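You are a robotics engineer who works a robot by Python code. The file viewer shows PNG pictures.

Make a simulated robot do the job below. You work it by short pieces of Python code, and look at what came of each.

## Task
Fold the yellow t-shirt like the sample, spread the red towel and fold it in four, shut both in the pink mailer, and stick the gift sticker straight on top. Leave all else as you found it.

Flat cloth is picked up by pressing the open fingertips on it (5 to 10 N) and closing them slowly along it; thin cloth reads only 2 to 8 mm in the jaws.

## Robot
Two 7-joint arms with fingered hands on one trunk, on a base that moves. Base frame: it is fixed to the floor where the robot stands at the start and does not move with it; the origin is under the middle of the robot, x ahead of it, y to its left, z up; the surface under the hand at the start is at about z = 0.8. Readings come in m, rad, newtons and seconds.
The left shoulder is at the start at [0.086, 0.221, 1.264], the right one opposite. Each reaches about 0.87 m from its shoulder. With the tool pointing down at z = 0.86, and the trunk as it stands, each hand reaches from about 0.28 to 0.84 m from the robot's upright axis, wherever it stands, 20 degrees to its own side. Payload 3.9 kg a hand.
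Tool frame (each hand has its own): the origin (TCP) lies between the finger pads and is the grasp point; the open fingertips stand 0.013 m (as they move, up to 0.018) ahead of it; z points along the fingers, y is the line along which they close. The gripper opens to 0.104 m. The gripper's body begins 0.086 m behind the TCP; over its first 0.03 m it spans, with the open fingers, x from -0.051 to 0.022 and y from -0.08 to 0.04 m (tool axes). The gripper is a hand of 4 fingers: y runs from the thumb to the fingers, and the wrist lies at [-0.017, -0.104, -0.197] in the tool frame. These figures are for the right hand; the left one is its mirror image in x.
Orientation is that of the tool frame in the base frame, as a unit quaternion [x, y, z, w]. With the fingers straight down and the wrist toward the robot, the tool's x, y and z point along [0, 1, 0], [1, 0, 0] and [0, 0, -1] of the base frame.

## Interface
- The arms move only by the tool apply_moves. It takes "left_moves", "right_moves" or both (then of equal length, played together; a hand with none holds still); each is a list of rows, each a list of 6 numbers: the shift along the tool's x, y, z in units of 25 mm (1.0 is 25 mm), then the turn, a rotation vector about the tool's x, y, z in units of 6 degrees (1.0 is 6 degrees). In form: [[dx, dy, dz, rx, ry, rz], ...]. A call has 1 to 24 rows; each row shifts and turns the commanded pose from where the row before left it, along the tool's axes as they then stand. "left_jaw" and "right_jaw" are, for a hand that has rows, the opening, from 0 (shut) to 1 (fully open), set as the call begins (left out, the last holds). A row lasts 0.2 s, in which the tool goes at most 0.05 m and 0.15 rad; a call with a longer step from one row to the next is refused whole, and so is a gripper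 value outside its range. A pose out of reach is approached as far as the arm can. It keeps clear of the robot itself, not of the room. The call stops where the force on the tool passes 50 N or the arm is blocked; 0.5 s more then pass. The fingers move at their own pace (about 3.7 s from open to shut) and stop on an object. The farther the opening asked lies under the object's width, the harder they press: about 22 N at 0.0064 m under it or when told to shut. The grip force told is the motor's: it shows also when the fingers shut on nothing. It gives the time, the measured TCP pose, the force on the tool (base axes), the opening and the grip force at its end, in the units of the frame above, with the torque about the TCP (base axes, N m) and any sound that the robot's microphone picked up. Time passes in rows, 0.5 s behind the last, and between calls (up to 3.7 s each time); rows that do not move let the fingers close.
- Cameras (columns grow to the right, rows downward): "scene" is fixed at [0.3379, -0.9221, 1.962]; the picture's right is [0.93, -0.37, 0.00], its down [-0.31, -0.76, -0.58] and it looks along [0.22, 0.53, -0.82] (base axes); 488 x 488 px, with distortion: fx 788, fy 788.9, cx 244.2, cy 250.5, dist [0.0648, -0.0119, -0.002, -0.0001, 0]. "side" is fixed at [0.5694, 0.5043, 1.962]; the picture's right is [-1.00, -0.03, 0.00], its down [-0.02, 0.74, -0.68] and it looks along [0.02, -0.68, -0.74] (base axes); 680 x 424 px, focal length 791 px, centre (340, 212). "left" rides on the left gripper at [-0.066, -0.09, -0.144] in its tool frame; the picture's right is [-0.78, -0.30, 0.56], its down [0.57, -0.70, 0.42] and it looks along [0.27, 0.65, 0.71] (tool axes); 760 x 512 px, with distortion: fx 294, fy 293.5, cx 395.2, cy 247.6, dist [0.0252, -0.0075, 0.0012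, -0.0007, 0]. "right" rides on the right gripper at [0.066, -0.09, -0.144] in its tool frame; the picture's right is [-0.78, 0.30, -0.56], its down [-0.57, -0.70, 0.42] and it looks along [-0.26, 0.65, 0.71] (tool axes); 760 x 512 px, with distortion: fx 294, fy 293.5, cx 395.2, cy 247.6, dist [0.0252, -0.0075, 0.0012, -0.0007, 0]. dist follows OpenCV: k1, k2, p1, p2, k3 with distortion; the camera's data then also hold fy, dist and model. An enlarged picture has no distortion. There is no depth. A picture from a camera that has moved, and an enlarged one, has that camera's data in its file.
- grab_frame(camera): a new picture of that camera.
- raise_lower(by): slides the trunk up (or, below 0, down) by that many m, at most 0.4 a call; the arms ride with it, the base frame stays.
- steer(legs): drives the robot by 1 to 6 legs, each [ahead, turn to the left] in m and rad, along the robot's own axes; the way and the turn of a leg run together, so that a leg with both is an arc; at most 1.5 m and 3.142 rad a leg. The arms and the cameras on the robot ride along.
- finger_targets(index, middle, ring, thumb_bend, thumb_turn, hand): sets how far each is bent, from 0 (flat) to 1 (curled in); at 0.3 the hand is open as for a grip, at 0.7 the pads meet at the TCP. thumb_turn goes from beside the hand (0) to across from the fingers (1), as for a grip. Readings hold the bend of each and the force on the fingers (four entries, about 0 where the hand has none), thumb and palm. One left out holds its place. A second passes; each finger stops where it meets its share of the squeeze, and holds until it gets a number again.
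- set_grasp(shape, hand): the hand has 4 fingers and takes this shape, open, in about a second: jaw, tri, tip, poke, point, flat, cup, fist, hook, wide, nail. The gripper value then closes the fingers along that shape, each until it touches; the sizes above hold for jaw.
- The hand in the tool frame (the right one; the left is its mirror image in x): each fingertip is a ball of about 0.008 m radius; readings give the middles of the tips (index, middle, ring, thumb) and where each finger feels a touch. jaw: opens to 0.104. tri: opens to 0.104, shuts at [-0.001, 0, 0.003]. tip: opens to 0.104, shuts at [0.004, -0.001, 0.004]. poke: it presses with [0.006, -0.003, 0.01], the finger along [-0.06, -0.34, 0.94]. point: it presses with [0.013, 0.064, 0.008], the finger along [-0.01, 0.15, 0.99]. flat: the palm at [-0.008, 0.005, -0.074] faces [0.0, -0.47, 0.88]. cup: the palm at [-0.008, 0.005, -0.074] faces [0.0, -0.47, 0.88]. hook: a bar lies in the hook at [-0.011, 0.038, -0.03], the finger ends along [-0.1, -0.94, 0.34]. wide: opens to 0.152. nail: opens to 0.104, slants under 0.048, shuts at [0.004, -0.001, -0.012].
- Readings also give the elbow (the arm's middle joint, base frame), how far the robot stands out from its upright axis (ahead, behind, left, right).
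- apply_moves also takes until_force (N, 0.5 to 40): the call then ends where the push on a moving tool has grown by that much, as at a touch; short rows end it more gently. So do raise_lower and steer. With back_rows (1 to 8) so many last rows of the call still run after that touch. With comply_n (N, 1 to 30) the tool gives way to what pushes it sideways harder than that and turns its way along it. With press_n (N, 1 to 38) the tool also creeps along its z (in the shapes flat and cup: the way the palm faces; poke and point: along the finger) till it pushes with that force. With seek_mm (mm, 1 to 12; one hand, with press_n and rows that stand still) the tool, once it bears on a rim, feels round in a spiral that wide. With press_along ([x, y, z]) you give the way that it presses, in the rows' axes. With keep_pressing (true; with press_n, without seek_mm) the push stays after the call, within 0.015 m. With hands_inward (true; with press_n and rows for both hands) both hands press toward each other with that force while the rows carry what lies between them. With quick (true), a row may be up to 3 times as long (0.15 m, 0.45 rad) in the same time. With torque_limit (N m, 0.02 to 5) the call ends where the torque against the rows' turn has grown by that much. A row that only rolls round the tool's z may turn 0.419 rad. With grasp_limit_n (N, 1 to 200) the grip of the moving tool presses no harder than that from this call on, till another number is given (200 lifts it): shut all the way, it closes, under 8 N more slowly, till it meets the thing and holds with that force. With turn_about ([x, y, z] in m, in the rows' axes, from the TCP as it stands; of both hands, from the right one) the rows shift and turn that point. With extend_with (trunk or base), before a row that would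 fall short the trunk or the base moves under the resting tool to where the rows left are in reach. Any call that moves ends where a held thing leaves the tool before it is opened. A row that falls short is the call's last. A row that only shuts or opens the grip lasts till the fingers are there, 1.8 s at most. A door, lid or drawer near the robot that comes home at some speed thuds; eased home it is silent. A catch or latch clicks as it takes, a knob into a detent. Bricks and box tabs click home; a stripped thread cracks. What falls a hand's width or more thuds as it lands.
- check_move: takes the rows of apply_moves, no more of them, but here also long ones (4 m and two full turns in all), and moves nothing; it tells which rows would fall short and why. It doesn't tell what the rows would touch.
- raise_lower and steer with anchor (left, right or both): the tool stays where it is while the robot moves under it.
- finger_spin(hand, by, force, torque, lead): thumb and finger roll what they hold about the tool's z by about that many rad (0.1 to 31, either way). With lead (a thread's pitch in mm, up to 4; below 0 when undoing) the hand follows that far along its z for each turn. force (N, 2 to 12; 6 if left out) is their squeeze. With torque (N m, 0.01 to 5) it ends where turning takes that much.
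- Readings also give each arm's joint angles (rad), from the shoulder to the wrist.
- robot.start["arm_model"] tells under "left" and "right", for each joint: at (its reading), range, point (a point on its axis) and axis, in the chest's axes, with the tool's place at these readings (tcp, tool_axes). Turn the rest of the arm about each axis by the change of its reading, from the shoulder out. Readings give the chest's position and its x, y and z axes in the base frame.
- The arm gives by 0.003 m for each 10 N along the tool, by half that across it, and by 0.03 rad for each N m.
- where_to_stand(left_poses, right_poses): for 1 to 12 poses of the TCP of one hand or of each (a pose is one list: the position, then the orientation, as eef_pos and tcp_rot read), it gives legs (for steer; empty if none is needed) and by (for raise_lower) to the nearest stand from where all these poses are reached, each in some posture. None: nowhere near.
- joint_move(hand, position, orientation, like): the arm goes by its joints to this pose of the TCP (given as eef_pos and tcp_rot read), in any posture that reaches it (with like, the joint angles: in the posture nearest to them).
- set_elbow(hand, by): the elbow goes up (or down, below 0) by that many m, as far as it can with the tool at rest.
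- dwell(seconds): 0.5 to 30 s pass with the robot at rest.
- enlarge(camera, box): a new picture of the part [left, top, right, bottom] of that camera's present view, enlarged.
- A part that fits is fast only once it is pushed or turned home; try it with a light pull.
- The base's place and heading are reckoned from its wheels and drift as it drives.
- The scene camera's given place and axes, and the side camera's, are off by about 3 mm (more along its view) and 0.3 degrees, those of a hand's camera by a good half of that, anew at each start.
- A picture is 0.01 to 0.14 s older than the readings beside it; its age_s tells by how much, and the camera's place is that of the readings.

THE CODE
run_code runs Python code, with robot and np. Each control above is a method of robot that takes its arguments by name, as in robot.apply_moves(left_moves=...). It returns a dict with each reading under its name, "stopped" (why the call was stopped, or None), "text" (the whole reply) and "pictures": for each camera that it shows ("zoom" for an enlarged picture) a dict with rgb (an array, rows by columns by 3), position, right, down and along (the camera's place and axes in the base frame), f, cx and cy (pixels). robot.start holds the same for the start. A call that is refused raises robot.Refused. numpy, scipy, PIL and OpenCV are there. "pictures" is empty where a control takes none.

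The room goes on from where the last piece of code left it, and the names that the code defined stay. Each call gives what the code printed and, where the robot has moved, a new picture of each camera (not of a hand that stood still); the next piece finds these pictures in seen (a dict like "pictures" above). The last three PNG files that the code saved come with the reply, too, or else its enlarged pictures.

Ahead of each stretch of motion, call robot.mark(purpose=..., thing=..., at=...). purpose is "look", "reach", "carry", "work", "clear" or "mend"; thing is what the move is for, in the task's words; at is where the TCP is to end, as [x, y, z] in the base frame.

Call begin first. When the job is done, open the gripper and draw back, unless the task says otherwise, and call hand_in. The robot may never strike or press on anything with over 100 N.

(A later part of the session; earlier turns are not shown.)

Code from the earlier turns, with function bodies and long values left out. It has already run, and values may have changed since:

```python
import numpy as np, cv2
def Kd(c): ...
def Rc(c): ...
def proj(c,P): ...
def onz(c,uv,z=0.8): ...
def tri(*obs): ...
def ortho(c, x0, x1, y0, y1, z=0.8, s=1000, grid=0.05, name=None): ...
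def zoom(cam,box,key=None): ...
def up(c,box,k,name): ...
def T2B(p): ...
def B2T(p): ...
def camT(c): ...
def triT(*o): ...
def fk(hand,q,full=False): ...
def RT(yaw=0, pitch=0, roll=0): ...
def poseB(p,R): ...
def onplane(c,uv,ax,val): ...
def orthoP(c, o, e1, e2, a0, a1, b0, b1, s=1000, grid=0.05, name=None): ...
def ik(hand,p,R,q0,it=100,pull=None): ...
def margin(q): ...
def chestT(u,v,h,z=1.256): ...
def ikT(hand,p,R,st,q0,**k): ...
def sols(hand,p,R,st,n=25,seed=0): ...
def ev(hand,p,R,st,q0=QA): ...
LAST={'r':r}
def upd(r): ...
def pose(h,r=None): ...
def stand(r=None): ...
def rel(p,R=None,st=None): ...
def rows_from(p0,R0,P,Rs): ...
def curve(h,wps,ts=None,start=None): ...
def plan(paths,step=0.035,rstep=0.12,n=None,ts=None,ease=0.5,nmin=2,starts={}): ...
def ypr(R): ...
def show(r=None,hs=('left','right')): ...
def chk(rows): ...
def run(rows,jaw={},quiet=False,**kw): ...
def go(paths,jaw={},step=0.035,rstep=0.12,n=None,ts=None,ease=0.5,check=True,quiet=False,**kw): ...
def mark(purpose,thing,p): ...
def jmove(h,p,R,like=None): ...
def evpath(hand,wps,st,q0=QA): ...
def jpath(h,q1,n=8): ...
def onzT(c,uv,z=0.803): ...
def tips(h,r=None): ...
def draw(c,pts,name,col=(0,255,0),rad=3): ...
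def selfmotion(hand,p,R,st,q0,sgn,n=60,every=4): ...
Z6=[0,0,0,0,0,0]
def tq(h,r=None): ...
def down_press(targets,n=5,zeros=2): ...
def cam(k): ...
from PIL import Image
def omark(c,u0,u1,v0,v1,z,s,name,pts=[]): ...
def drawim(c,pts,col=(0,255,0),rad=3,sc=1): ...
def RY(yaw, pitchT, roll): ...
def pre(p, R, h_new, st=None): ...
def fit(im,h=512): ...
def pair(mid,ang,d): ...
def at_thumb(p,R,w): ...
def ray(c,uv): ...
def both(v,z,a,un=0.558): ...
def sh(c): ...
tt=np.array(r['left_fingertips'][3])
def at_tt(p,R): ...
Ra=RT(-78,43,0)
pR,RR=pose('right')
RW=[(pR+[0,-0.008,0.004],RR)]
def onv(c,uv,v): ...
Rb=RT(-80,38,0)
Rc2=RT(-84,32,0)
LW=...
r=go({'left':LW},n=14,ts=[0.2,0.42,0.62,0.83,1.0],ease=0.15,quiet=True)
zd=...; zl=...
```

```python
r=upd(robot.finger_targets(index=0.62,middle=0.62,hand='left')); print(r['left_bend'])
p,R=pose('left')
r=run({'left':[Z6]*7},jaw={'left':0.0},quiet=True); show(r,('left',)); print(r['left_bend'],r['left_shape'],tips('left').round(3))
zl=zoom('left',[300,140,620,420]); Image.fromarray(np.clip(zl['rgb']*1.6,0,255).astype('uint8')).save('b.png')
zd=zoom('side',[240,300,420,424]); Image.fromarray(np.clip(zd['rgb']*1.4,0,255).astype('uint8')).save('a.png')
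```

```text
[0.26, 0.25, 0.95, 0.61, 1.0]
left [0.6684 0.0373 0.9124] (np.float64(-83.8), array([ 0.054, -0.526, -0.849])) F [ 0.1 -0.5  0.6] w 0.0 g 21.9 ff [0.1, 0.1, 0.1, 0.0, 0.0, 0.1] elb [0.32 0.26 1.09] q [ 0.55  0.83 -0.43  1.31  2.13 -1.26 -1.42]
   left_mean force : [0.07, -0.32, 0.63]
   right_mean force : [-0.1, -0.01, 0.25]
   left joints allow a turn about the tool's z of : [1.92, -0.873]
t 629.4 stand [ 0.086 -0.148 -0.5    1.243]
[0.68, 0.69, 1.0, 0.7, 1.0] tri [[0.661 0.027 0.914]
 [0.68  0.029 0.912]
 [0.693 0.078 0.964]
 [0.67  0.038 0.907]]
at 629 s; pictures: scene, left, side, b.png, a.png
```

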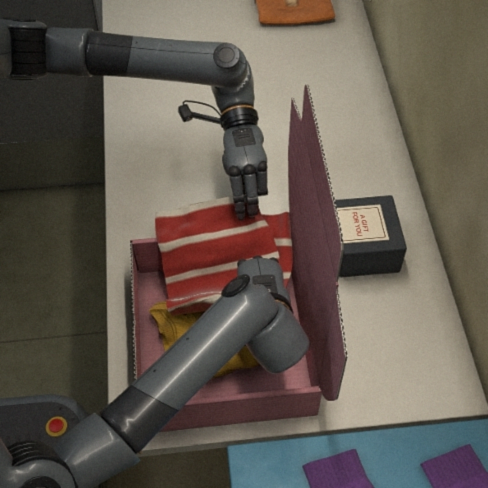

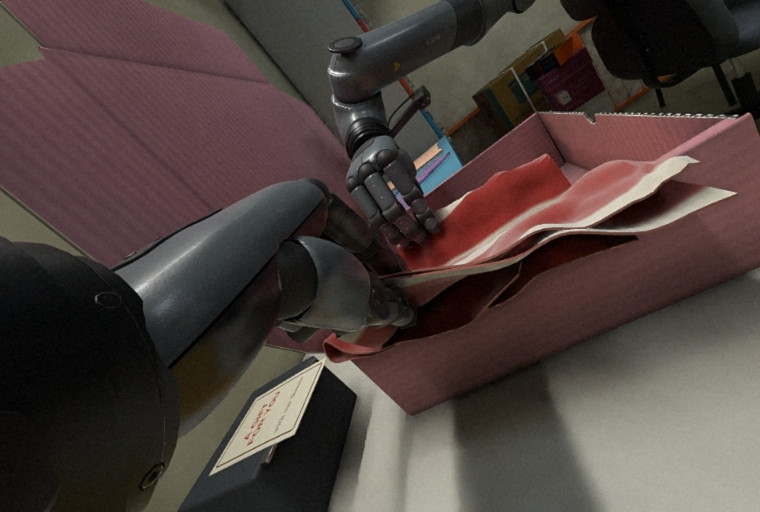

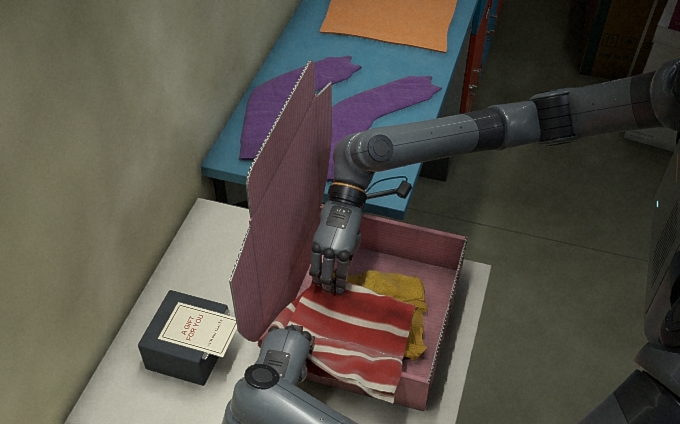

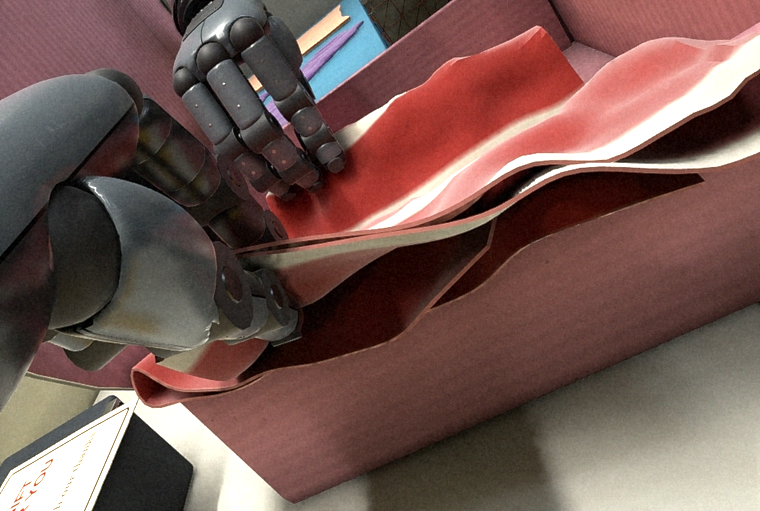

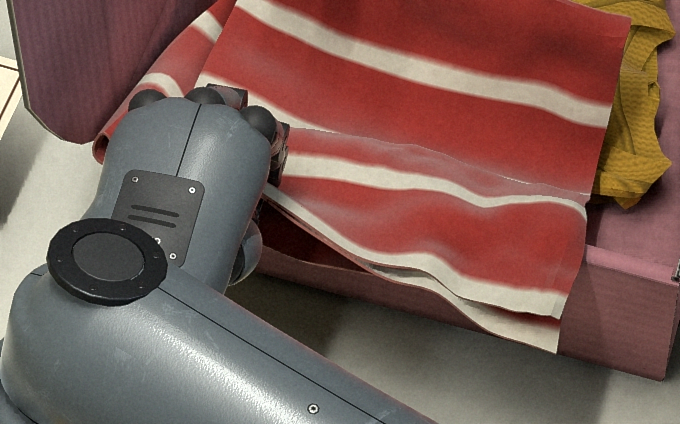

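```python
cl=cam('left')
print('outer corner',triT((cl,(698,160)),(sh(zd),(560,318))))
print('inner corner',triT((cl,(737,193)),(sh(zd),(557,352))))
print('mid',triT((zl,(520,160)),(sh(zd),(372,268))),triT((zl,(600,162)),(sh(zd),(440,288))))
print('lower corner',[onv(zl,(702,180),v).round(3) for v in (0.02,0.03,0.04)],[onv(zl,(492,240),v).round(3) for v in (0.02,0.03,0.04)])
```

```text
outer corner (array([0.5188, 0.046 , 0.9048]), [0.0006, 0.0006])
inner corner (array([0.5169, 0.0543, 0.8894]), [0.0002, 0.0002])
mid (array([0.5911, 0.0634, 0.9279]), [0.0093, 0.0093]) (array([0.5697, 0.0511, 0.9082]), [0.0027, 0.0027])
lower corner [array([0.542, 0.02 , 0.866]), array([0.545, 0.03 , 0.873]), array([0.548, 0.04 , 0.881])] [array([0.601, 0.02 , 0.882]), array([0.6  , 0.03 , 0.888]), array([0.599, 0.04 , 0.895])]
at 629 s; pictures: none, as the robot has not moved
```

```python
pR,RR=pose('right'); pL,RL=pose('left')
RW=[(pR+[0,0,0.004],RR),(pR+[-0.01,-0.005,0.06],RT(90,12,0)),((0.585,-0.06,0.98),RT(90,-5,0)),((0.558,0.035,0.955),RT(90,-22,0))]
LW=[(pL,RL),(pL+[0,0.002,0.005],RT(-85,28,0)),((0.668,0.042,0.932),RT(-88,20,0))]
mark('reach','red towel',RW[-1][0])
r=go({'right':RW,'left':LW},jaw={'right':0.5},n=19,ts={'right':[0.22,0.44,0.72,1.0],'left':[0.3,0.6,1.0]},ease=0.2)
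if r is not None:
    print(tips('right').round(3))
    zl=zoom('left',[300,60,760,420]); Image.fromarray(np.clip(zl['rgb']*1.6,0,255).astype('uint8')).save('b.png')
    zd=zoom('side',[240,300,420,424]); Image.fromarray(np.clip(zd['rgb']*1.4,0,255).astype('uint8')).save('a.png')
```

```text
left [0.668  0.042  0.9315] (np.float64(-88.4), array([ 0.01 , -0.343, -0.939])) F [ 0.2 -0.5  0.5] w 0.0 g 22.0 ff [0.1, 0.0, 0.1, 0.0, 0.1, 0.1] elb [0.34 0.27 1.12] q [ 0.65  0.91 -0.54  1.4   2.02 -1.28 -1.29]
right [0.5588 0.036  0.9548] (np.float64(89.7), array([-0.003, -0.378, -0.926])) F [0.6 0.3 0.6] w 0.0515 g 0.0 ff [0.1, 0.0, 0.1, 0.0, 0.0, 0.0] elb [ 0.44 -0.31  1.15] q [ 1.23  0.1  -1.13  1.39  1.2  -1.42 -0.14]
   left joints allow a turn about the tool's z of : [1.92, -0.873]
   right joints allow a turn about the tool's z of : [1.92, -0.698]
t 635.1 stand [ 0.086 -0.148 -0.5    1.243]
[[0.549 0.066 0.939]
 [0.569 0.065 0.938]
 [0.592 0.068 0.942]
 [0.558 0.004 0.965]]
at 635 s; pictures: scene, right, left, side, b.png, a.png
```

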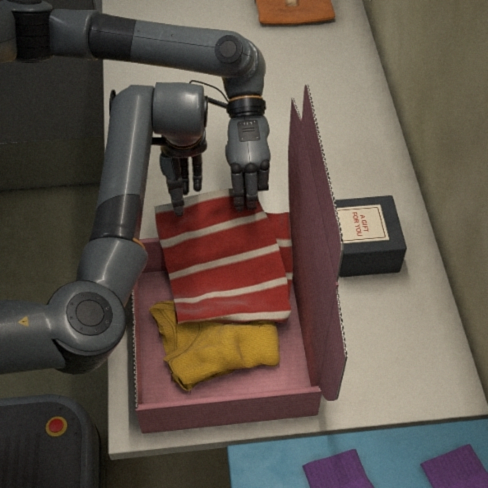

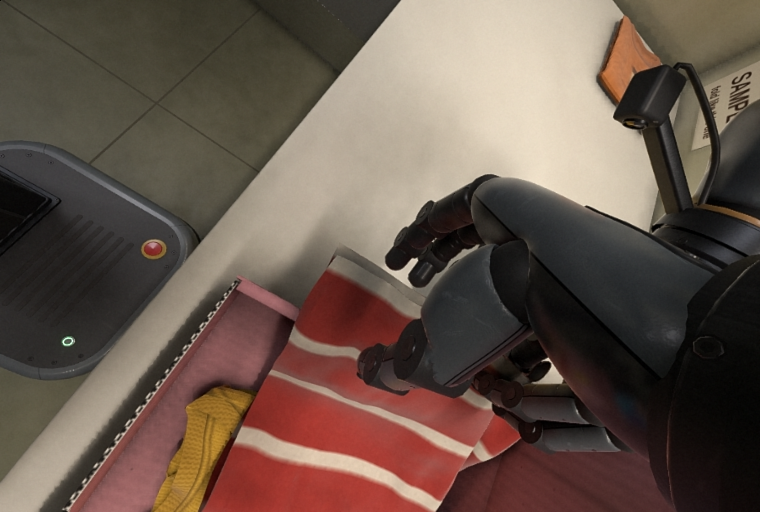

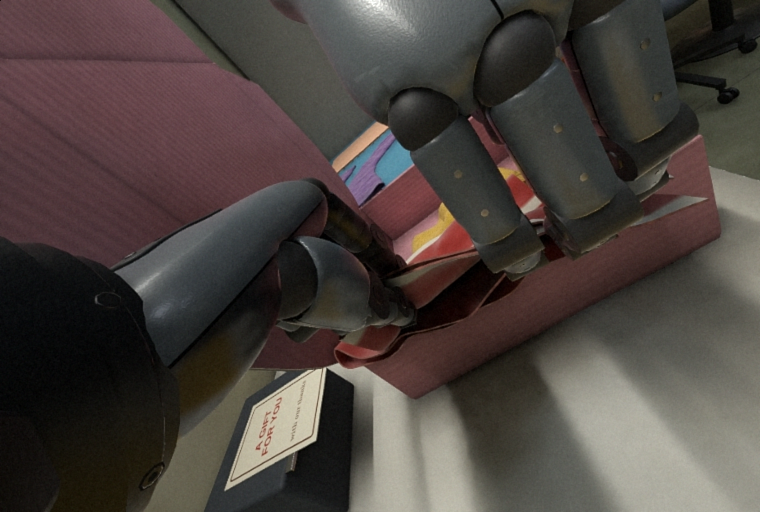

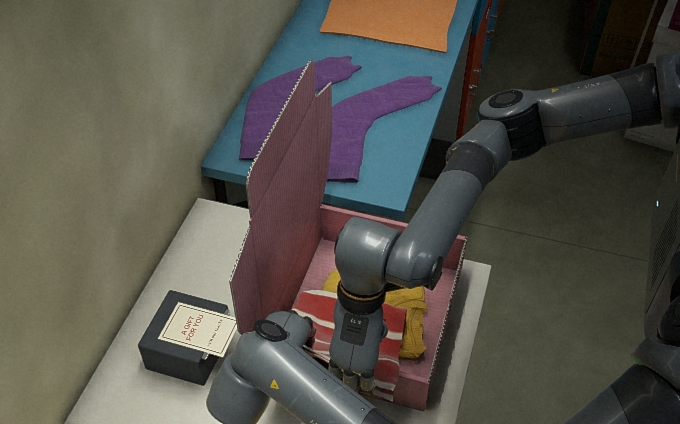

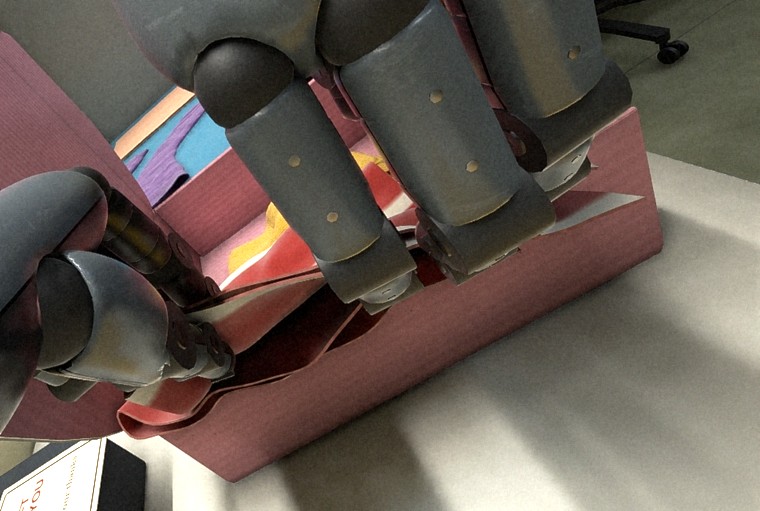

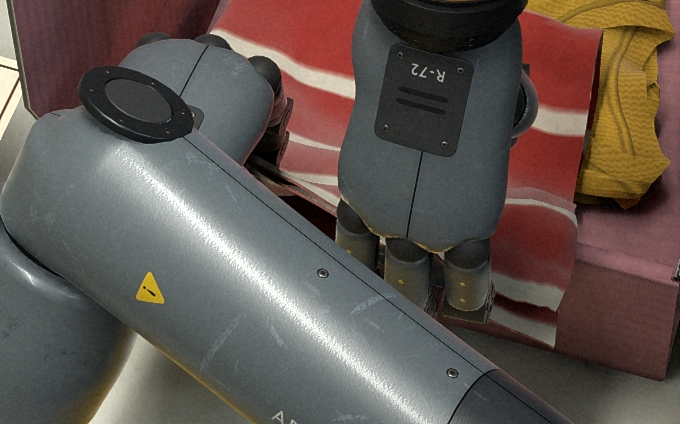

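```python
cl=cam('left'); cr=cam('right')
print('inner corner',triT((cl,(707,198)),(cr,(342,246))),triT((cl,(707,198)),(sh(zd),(555,346))))
print('outer corner',triT((cr,(334,256)),(sh(zd),(560,310))))
Rr=RT(90,-28,0)
mark('reach','red towel',(0.556,0.033,0.912))
r=go({'right':[((0.556,0.041,0.925),RT(90,-26,0)),((0.556,0.039,0.904),Rr)]},n=6,quiet=True)
if r is not None:
    show(r,('right',)); print(tips('right').round(3))
    zl=zoom('left',[380,120,760,420]); Image.fromarray(np.clip(zl['rgb']*1.6,0,255).astype('uint8')).save('b.png')
    zr=zoom('right',[220,200,480,420]); Image.fromarray(np.clip(zr['rgb']*1.4,0,255).astype('uint8')).save('a.png')
```

```text
inner corner (array([0.5194, 0.0615, 0.9069]), [0.0004, 0.0004]) (array([0.5171, 0.0596, 0.904 ]), [0.0003, 0.0003])
outer corner (array([0.5179, 0.0496, 0.9169]), [0.0002, 0.0002])
right [0.556  0.0384 0.9046] (np.float64(90.0), array([-0.001, -0.465, -0.885])) F [0.8 0.2 0.8] w 0.0515 g 0.0 ff [0.0, 0.0, 0.1, 0.0, 0.0, 0.0] elb [ 0.43 -0.28  1.15] q [ 1.23 -0.   -1.22  1.22  1.17 -1.4  -0.17]
   right joints allow a turn about the tool's z of : [1.571, -0.524]
t 637.6 stand [ 0.086 -0.148 -0.5    1.243]
[[0.546 0.067 0.886]
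 [0.566 0.066 0.885]
 [0.589 0.069 0.889]
 [0.555 0.007 0.918]]
at 638 s; pictures: scene, right, side, b.png, a.png
```

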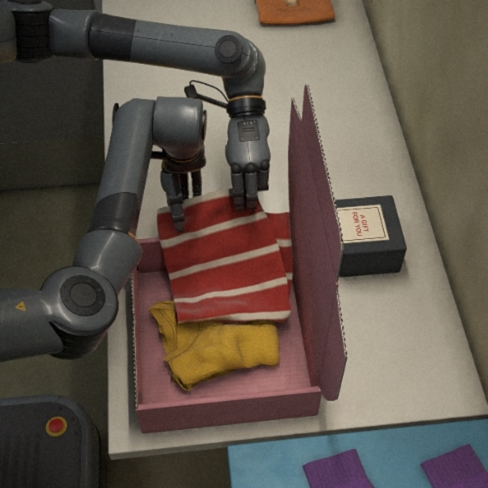

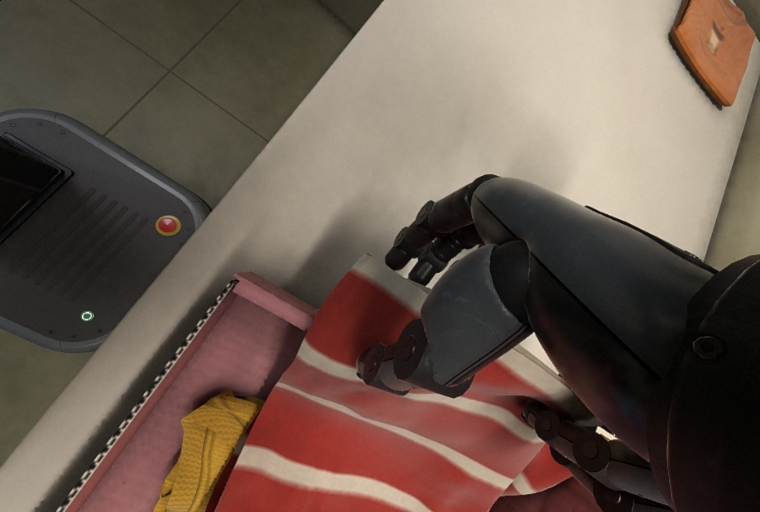

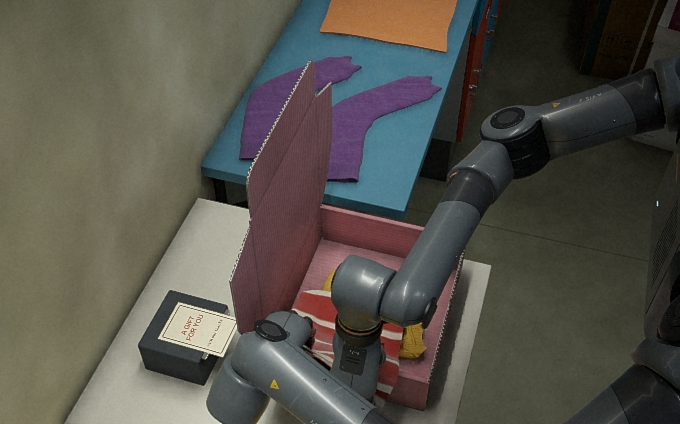

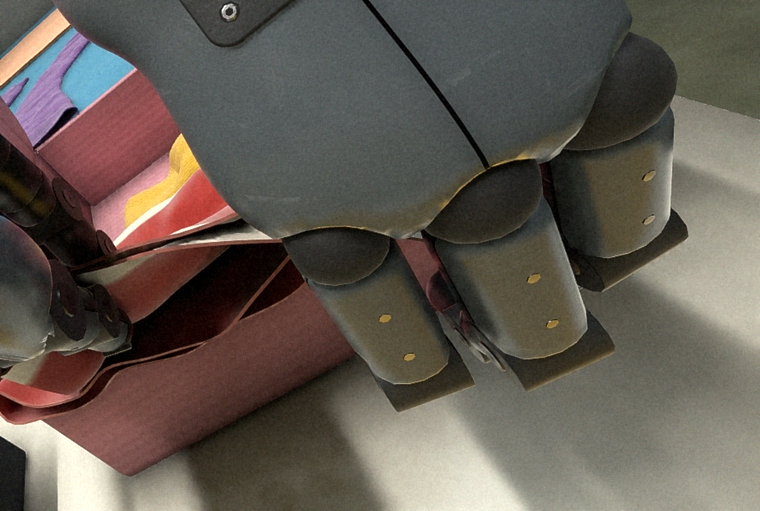

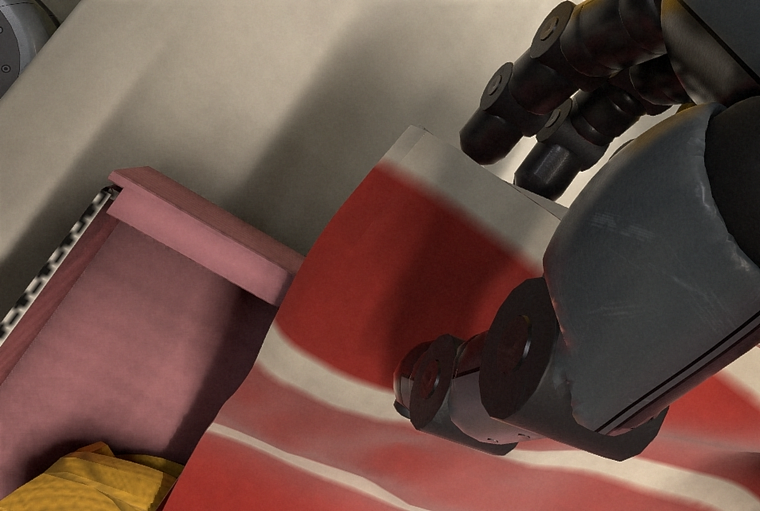

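```python
rows=plan({'right':[((0.556,0.033,0.919),RT(90,-24,0))]},n=8,ease=0); rows['right']+=[Z6]*3
r=run(rows,jaw={'right':0.0},quiet=True); show(r); print(tips('right').round(3))
zl=zoom('left',[380,120,760,420]); Image.fromarray(np.clip(zl['rgb']*1.8,0,255).astype('uint8')).save('b.png')
zr=zoom('right',[220,200,480,420]); Image.fromarray(np.clip(zr['rgb']*1.4,0,255).astype('uint8')).save('a.png')
```

```text
left [0.668  0.0419 0.9315] (np.float64(-88.4), array([ 0.01 , -0.343, -0.939])) F [ 0.1 -0.5  0.4] w 0.0 g 22.4 ff [0.0, 0.0, 0.1, 0.1, 0.1, 0.0] elb [0.34 0.27 1.12] q [ 0.65  0.91 -0.54  1.4   2.02 -1.28 -1.29]
right [0.556  0.0331 0.9186] (np.float64(90.2), array([ 0.008, -0.411, -0.911])) F [0.6 0.3 0.7] w 0.0 g 22.2 ff [0.0, 0.0, 0.0, 0.0, 0.0, 0.0] elb [ 0.43 -0.3   1.14] q [ 1.2   0.07 -1.19  1.34  1.16 -1.39 -0.16]
   left_mean force : [0.07, -0.5, 0.41]
   right_mean force : [0.44, -0.07, 0.52]
   right joints allow a turn about the tool's z of : [1.745, -0.698]
t 640.0 stand [ 0.086 -0.148 -0.5    1.243]
[[0.548 0.035 0.913]
 [0.567 0.035 0.912]
 [0.585 0.034 0.918]
 [0.556 0.02  0.92 ]]
at 640 s; pictures: scene, right, side, b.png, a.png
```

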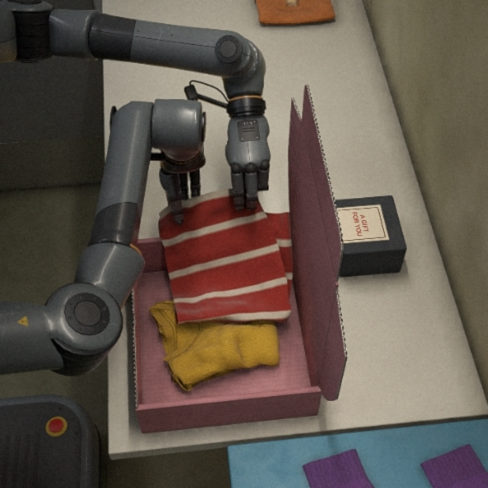

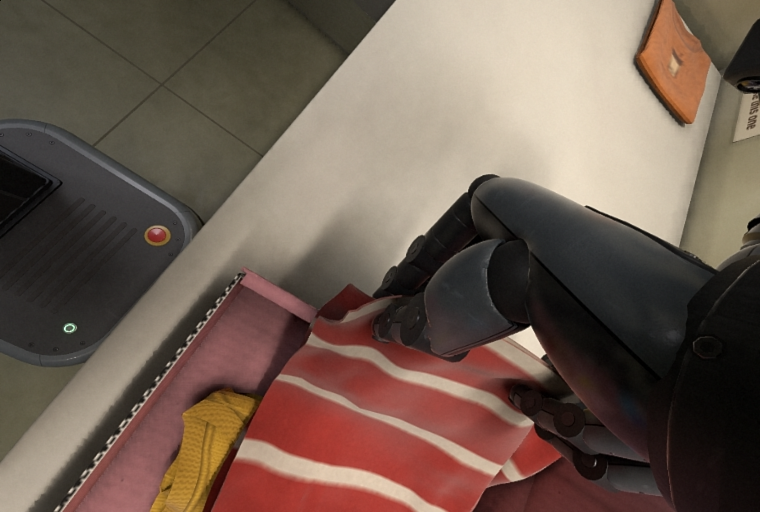

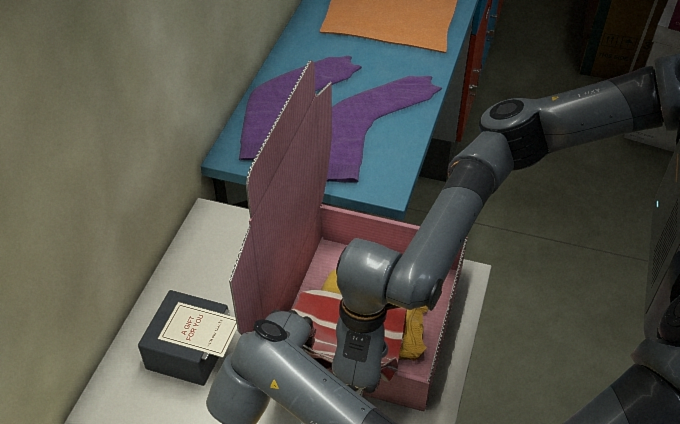

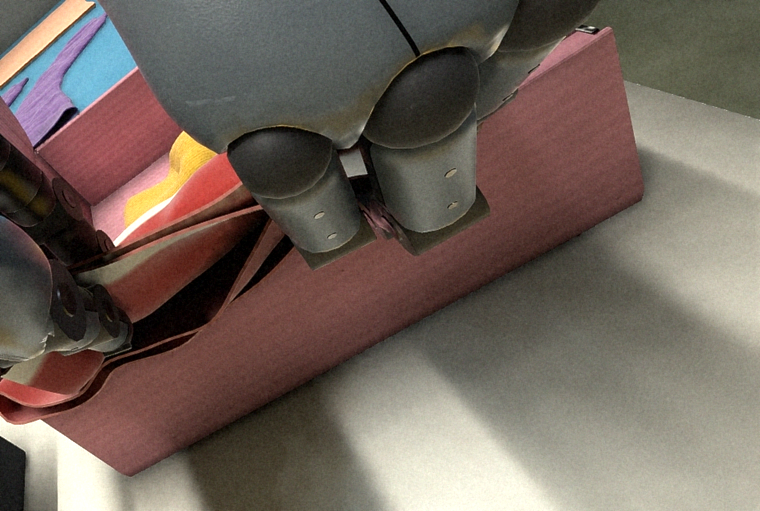

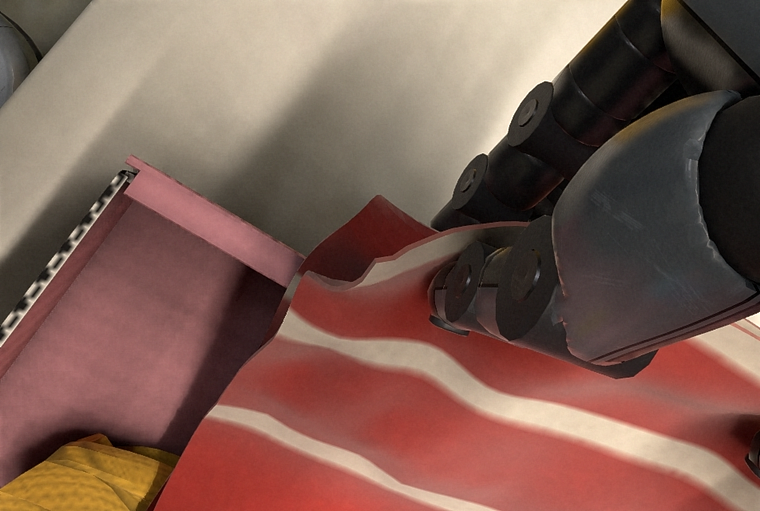

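```python
mark('work','red towel',(0.667,-0.03,1.05))
r=go({'left':[((0.667,0.022,0.975),RT(-90,14,0)),((0.666,-0.03,1.05),RT(-90,5,0))],'right':[((0.556,0.020,0.972),RT(90,-16,0)),((0.556,-0.03,1.052),RT(90,-5,0))]},step=0.025)
zd=zoom('side',[220,200,480,424]); Image.fromarray(np.clip(zd['rgb']*1.3,0,255).astype('uint8')).save('a.png')
zr=zoom('right',[180,200,520,480]); Image.fromarray(np.clip(zr['rgb']*1.6,0,255).astype('uint8')).save('b.png')
zl=zoom('left',[300,160,700,500]); Image.fromarray(np.clip(zl['rgb']*1.8,0,255).astype('uint8')).save('c.png')
```

```text
left [ 0.6658 -0.0311  1.0506] (np.float64(-89.7), array([ 0.003, -0.08 , -0.997])) F [0.1 0.1 0.3] w 0.0 g 22.1 ff [0.1, 0.0, 0.0, 0.1, 0.1, 0.0] elb [0.38 0.26 1.18] q [ 0.94  0.96 -0.67  1.67  1.84 -1.32 -0.79]
right [ 0.556  -0.0307  1.0517] (np.float64(90.0), array([-0.004, -0.087, -0.996])) F [ 0.3 -0.4  0.5] w 0.0 g 22.2 ff [0.0, 0.1, 0.0, 0.1, 0.0, 0.0] elb [ 0.44 -0.42  1.14] q [ 1.08  0.44 -0.87  1.85  1.31 -1.4  -0.14]
   left joints allow a turn about the tool's z of : [2.094, -1.222]
   right joints allow a turn about the tool's z of : [2.269, -1.222]
t 642.2 stand [ 0.086 -0.148 -0.5    1.243]
at 643 s; pictures: scene, right, left, side, a.png, b.png, c.png
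```

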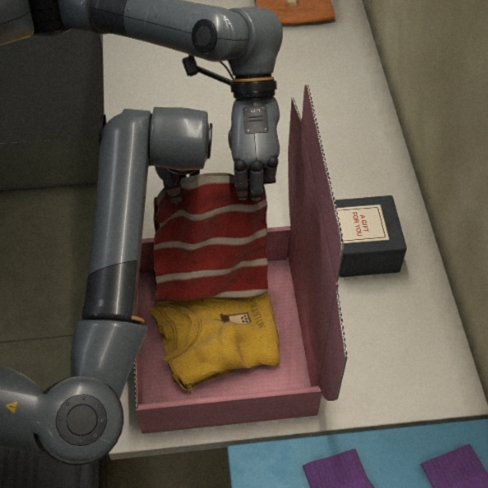

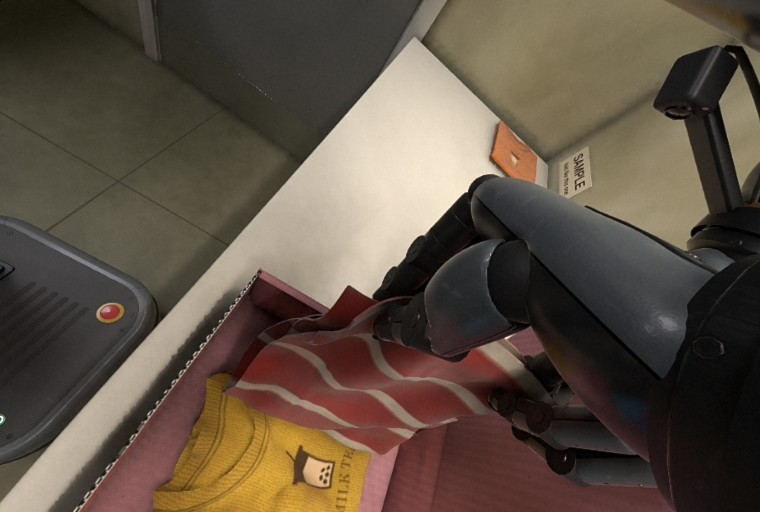

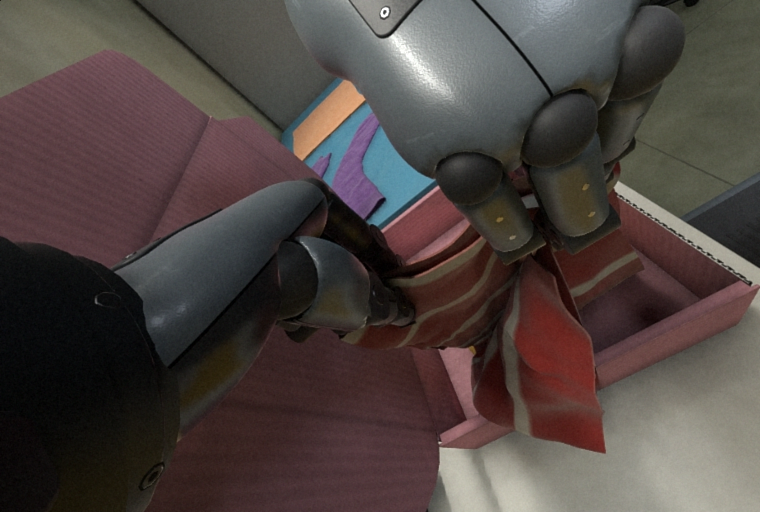

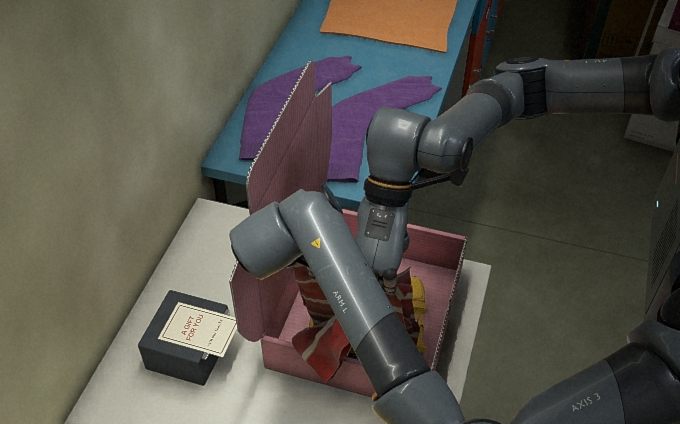

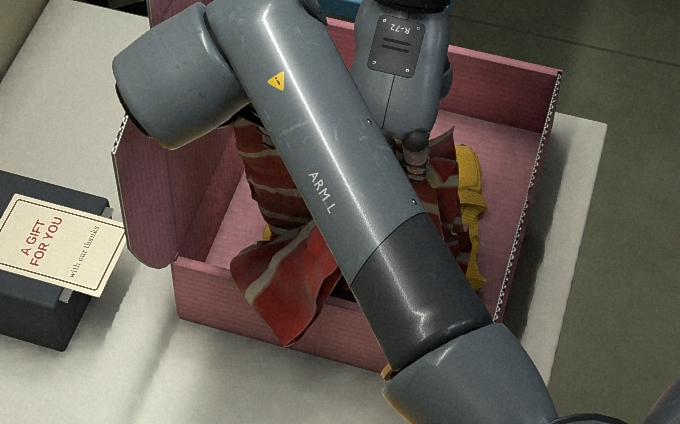

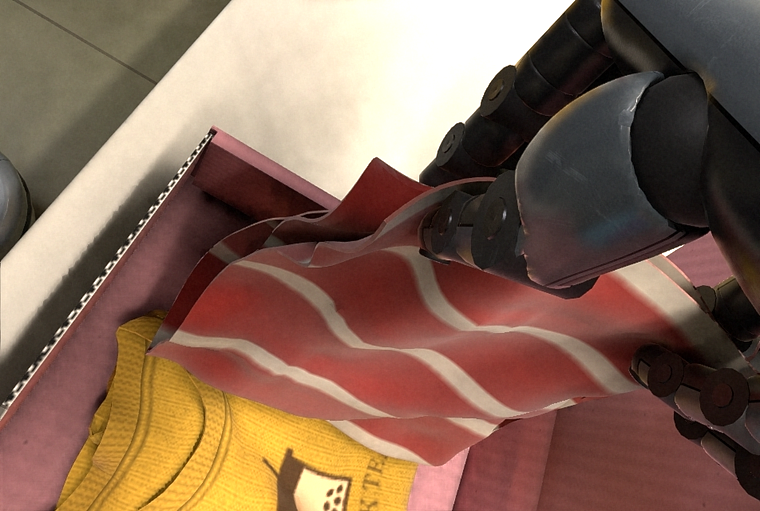

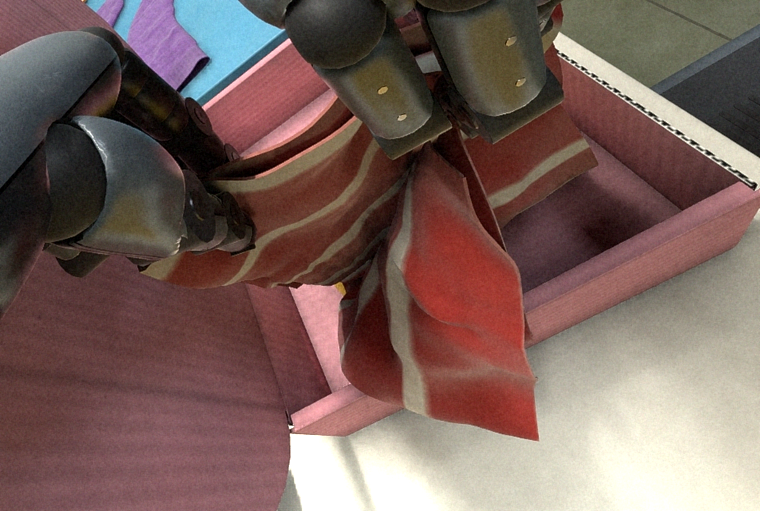

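```python
import inspect
print(pose('left')[0],pose('right')[0])
c1=zoom('scene',[110,160,390,440]); c2=zoom('side',[200,120,504,424])
```

```text
[ 0.6658 -0.0311  1.0506] [ 0.556  -0.0307  1.0517]
at 643 s; pictures: 901_zoom.png, 902_zoom.png
```

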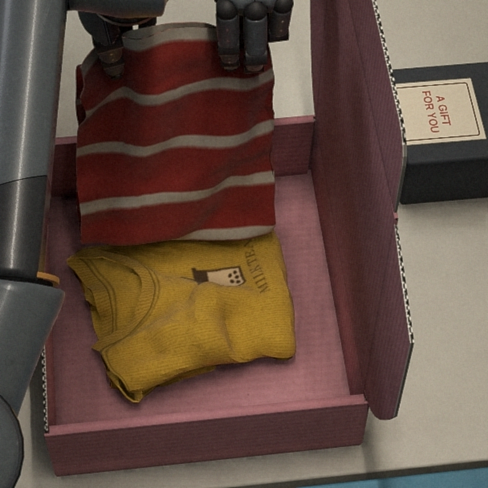

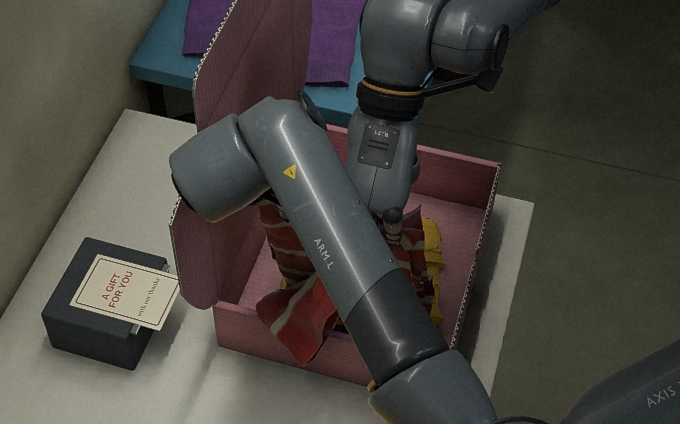

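```python
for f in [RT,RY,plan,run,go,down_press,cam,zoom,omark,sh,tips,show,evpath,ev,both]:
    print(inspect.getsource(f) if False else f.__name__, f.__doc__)
from PIL import Image
cl=cam('left'); cr=cam('right'); 
Image.fromarray(cl['rgb']).resize((1140,768),Image.LANCZOS).save('L.png')
Image.fromarray(cr['rgb']).resize((1140,768),Image.LANCZOS).save('R.png')
c2=zoom('side',[240,180,460,380])
Image.fromarray(c2['rgb']).save('S.png')
print(tips('left'),tips('right'))
```

```text
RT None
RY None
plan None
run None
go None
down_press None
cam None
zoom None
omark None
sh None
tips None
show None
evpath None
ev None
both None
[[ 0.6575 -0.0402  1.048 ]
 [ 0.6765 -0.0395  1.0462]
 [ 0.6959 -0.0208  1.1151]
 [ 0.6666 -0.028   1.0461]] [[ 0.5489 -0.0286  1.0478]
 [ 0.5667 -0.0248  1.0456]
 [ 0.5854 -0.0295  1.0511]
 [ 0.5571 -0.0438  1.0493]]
at 643 s; pictures: L.png, R.png, S.png
```

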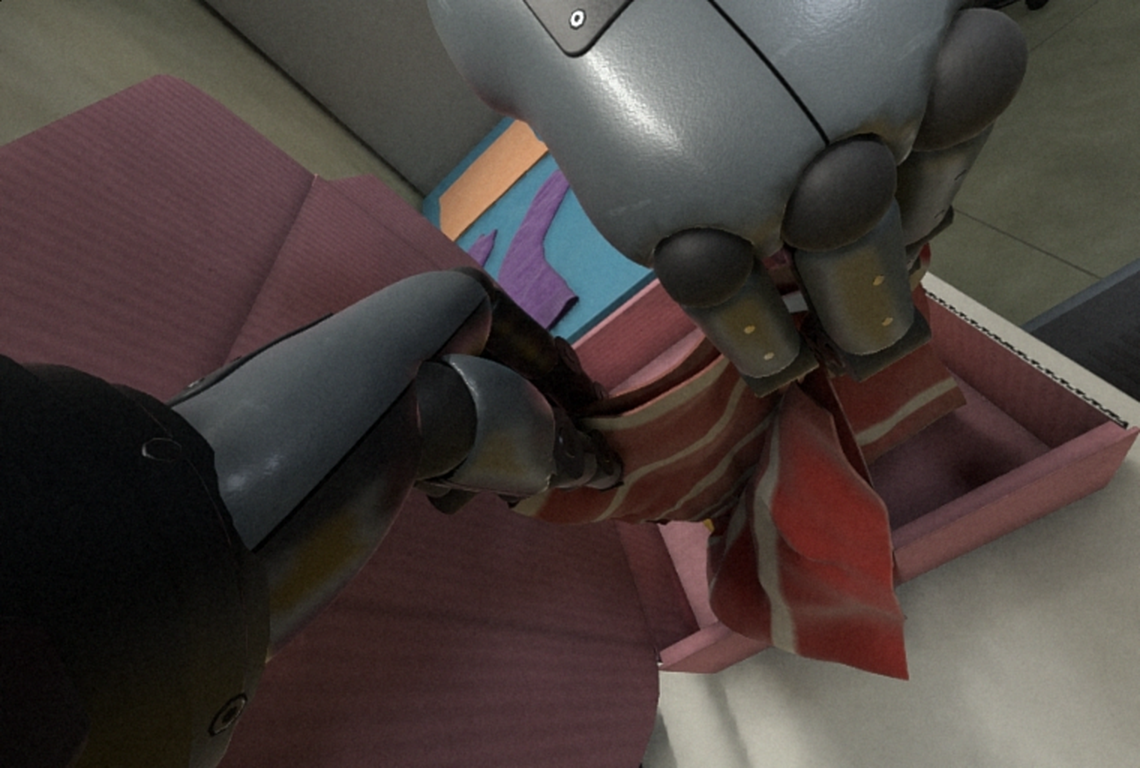

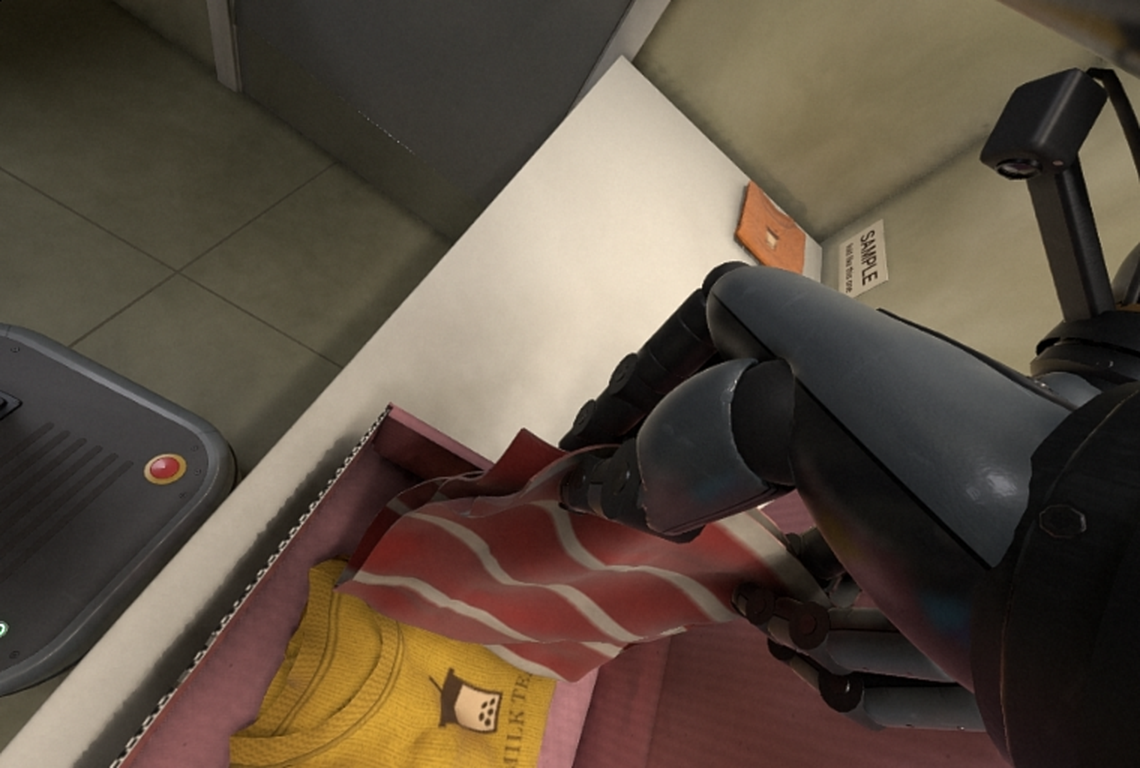

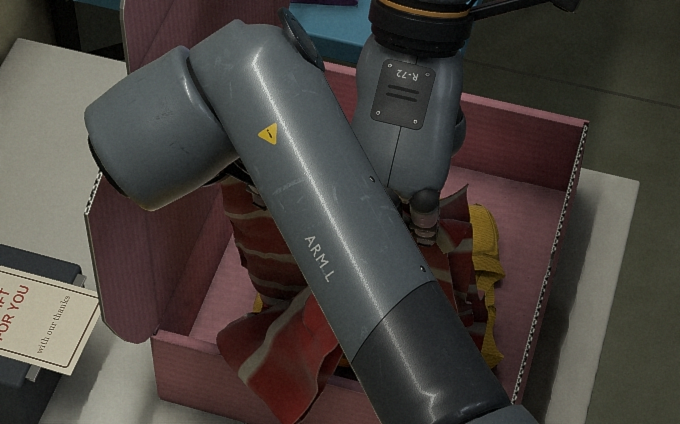

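```python
cl=zoom('left',[430,180,690,470]); cr=zoom('right',[200,250,440,470])
cs=zoom('scene',[130,150,310,310])
```

```text
at 643 s; pictures: 906_zoom.png, 907_zoom.png, 908_zoom.png
```

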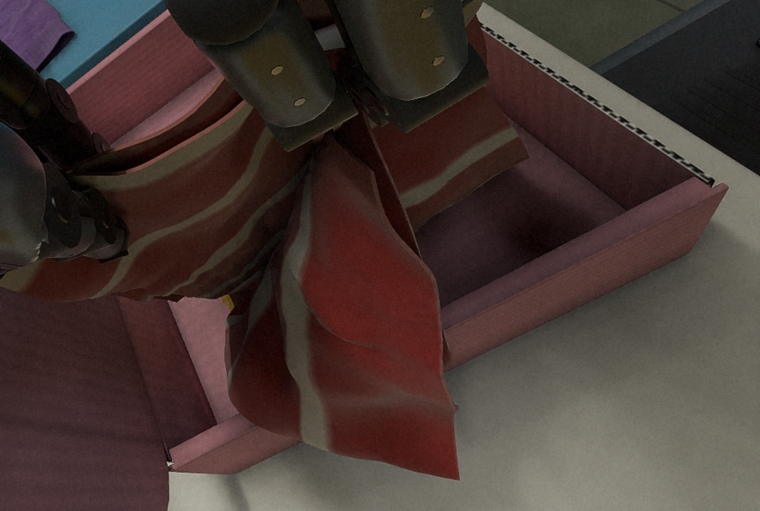

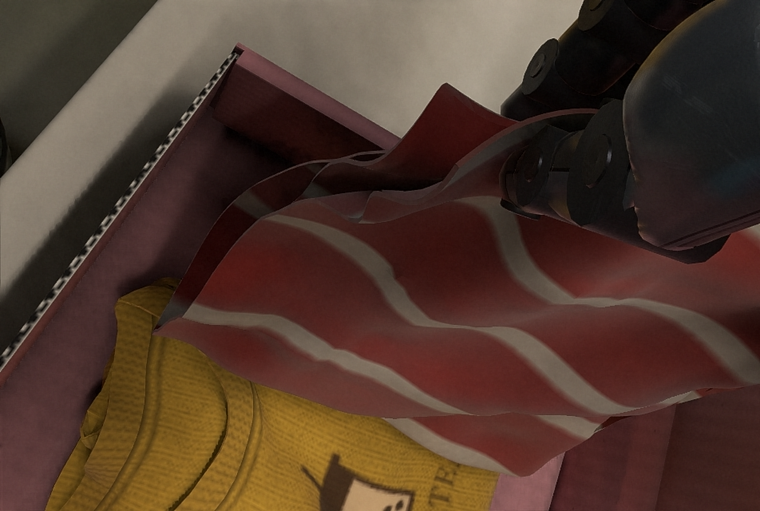

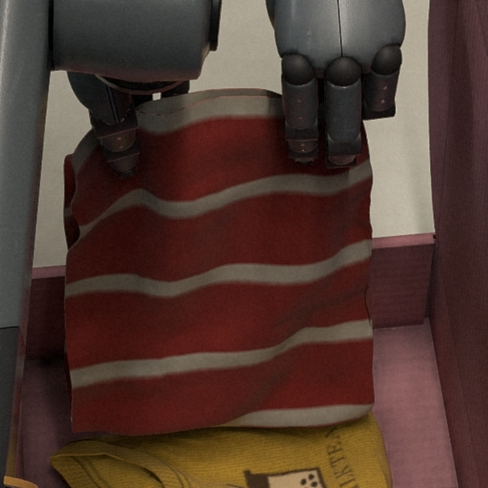

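```python
print(np.round(pose('left')[1],2)); print(np.round(pose('right')[1],2))
s=sh(cs)
for name,uv in [('bot near',(72,432)),('bot far',(375,418)),('top mid',(220,92)),('far edge',(371,170)),('near edge',(66,280))]:
    print(name,[np.round(onv(s,uv,v),3) for v in (-0.03,-0.045)])
print('fold near (right cam+scene)',triT((cr,(160,330)),(s,(72,432))))
print('fold far',triT((cr,(535,476)),(s,(375,418))))
sd=sh(c2)
print('red far corner',triT((cl,(458,478)),(sd,(308,423))))
print('shirt',[np.round(onzT(sh(c1),uv,0.84),3) for uv in [(68,262),(135,402),(295,357),(278,235)]])
```

```text
[[ 1.    0.01  0.  ]
 [ 0.01 -1.   -0.08]
 [ 0.    0.08 -1.  ]]
[[-1.    0.   -0.  ]
 [ 0.    1.   -0.09]
 [ 0.   -0.09 -1.  ]]
bot near [array([ 0.503, -0.03 ,  0.749]), array([ 0.505, -0.045,  0.773])]
bot far [array([ 0.707, -0.03 ,  0.731]), array([ 0.704, -0.045,  0.755])]
top mid [array([ 0.613, -0.03 ,  1.08 ]), array([ 0.612, -0.045,  1.097])]
far edge [array([ 0.697, -0.03 ,  1.001]), array([ 0.695, -0.045,  1.02 ])]
near edge [array([ 0.515, -0.03 ,  0.921]), array([ 0.516, -0.045,  0.941])]
fold near (right cam+scene) (array([ 0.5131, -0.1001,  0.8626]), [0.0032, 0.0032])
fold far (array([ 0.7012, -0.0925,  0.8453]), [0.0093, 0.0093])
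red far corner (array([0.616 , 0.0548, 0.9095]), [0.0066, 0.0066])
shirt [array([[ 0.495, -0.106,  0.84 ]]), array([[ 0.548, -0.257,  0.84 ]]), array([[ 0.695, -0.229,  0.84 ]]), array([[ 0.697, -0.098,  0.84 ]])]
at 643 s; pictures: none, as the robot has not moved
```

```python
def pair(v,z,a=5,ul=0.666,ur=0.556):
    return {'left':(np.array([ul,v,z]),RT(-90,a,0)),'right':(np.array([ur,v,z]),RT(90,-a,0))}
def ppaths(lst):
    return {h:[pair(*w)[h] for w in lst] for h in ('left','right')}
print(np.round(RT(-90,5,0),2),np.round(RT(90,-5,0),2))
```

```text
[[ 1.    0.    0.  ]
 [ 0.   -1.   -0.09]
 [ 0.    0.09 -1.  ]] [[-1.    0.   -0.  ]
 [ 0.    1.   -0.09]
 [ 0.   -0.09 -1.  ]]
at 643 s; pictures: none, as the robot has not moved
```

```python
mark('work','red towel',[0.666,-0.075,1.025])
P=ppaths([(-0.02,1.09,3),(-0.025,1.075,0),(-0.075,1.025,-4)])
r=go(P,step=0.012)
cs=zoom('scene',[110,170,350,410]); cl=zoom('left',[380,150,740,490])
```

```text
left [ 0.6655 -0.0755  1.0247] (np.float64(-90.2), array([-0.002,  0.062, -0.998])) F [ 0.2 -0.2  0.4] w 0.0 g 21.9 ff [0.0, 0.0, 0.0, 0.1, 0.0, 0.0] elb [0.41 0.23 1.18] q [ 1.03  0.83 -0.8   1.66  1.66 -1.34 -0.67]
right [ 0.5561 -0.0742  1.0249] (np.float64(90.0), array([ 0.001,  0.065, -0.998])) F [0.1 0.  0.1] w 0.0 g 21.9 ff [0.0, 0.0, 0.1, 0.1, 0.0, 0.0] elb [ 0.4  -0.48  1.11] q [ 0.86  0.58 -0.78  2.    1.32 -1.28 -0.27]
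   left joints allow a turn about the tool's z of : [2.094, -1.222]
   right joints allow a turn about the tool's z of : [1.745, -1.222]
t 646.6 stand [ 0.086 -0.148 -0.5    1.243]
at 648 s; pictures: scene, right, left, side, 911_zoom.png, 912_zoom.png
```

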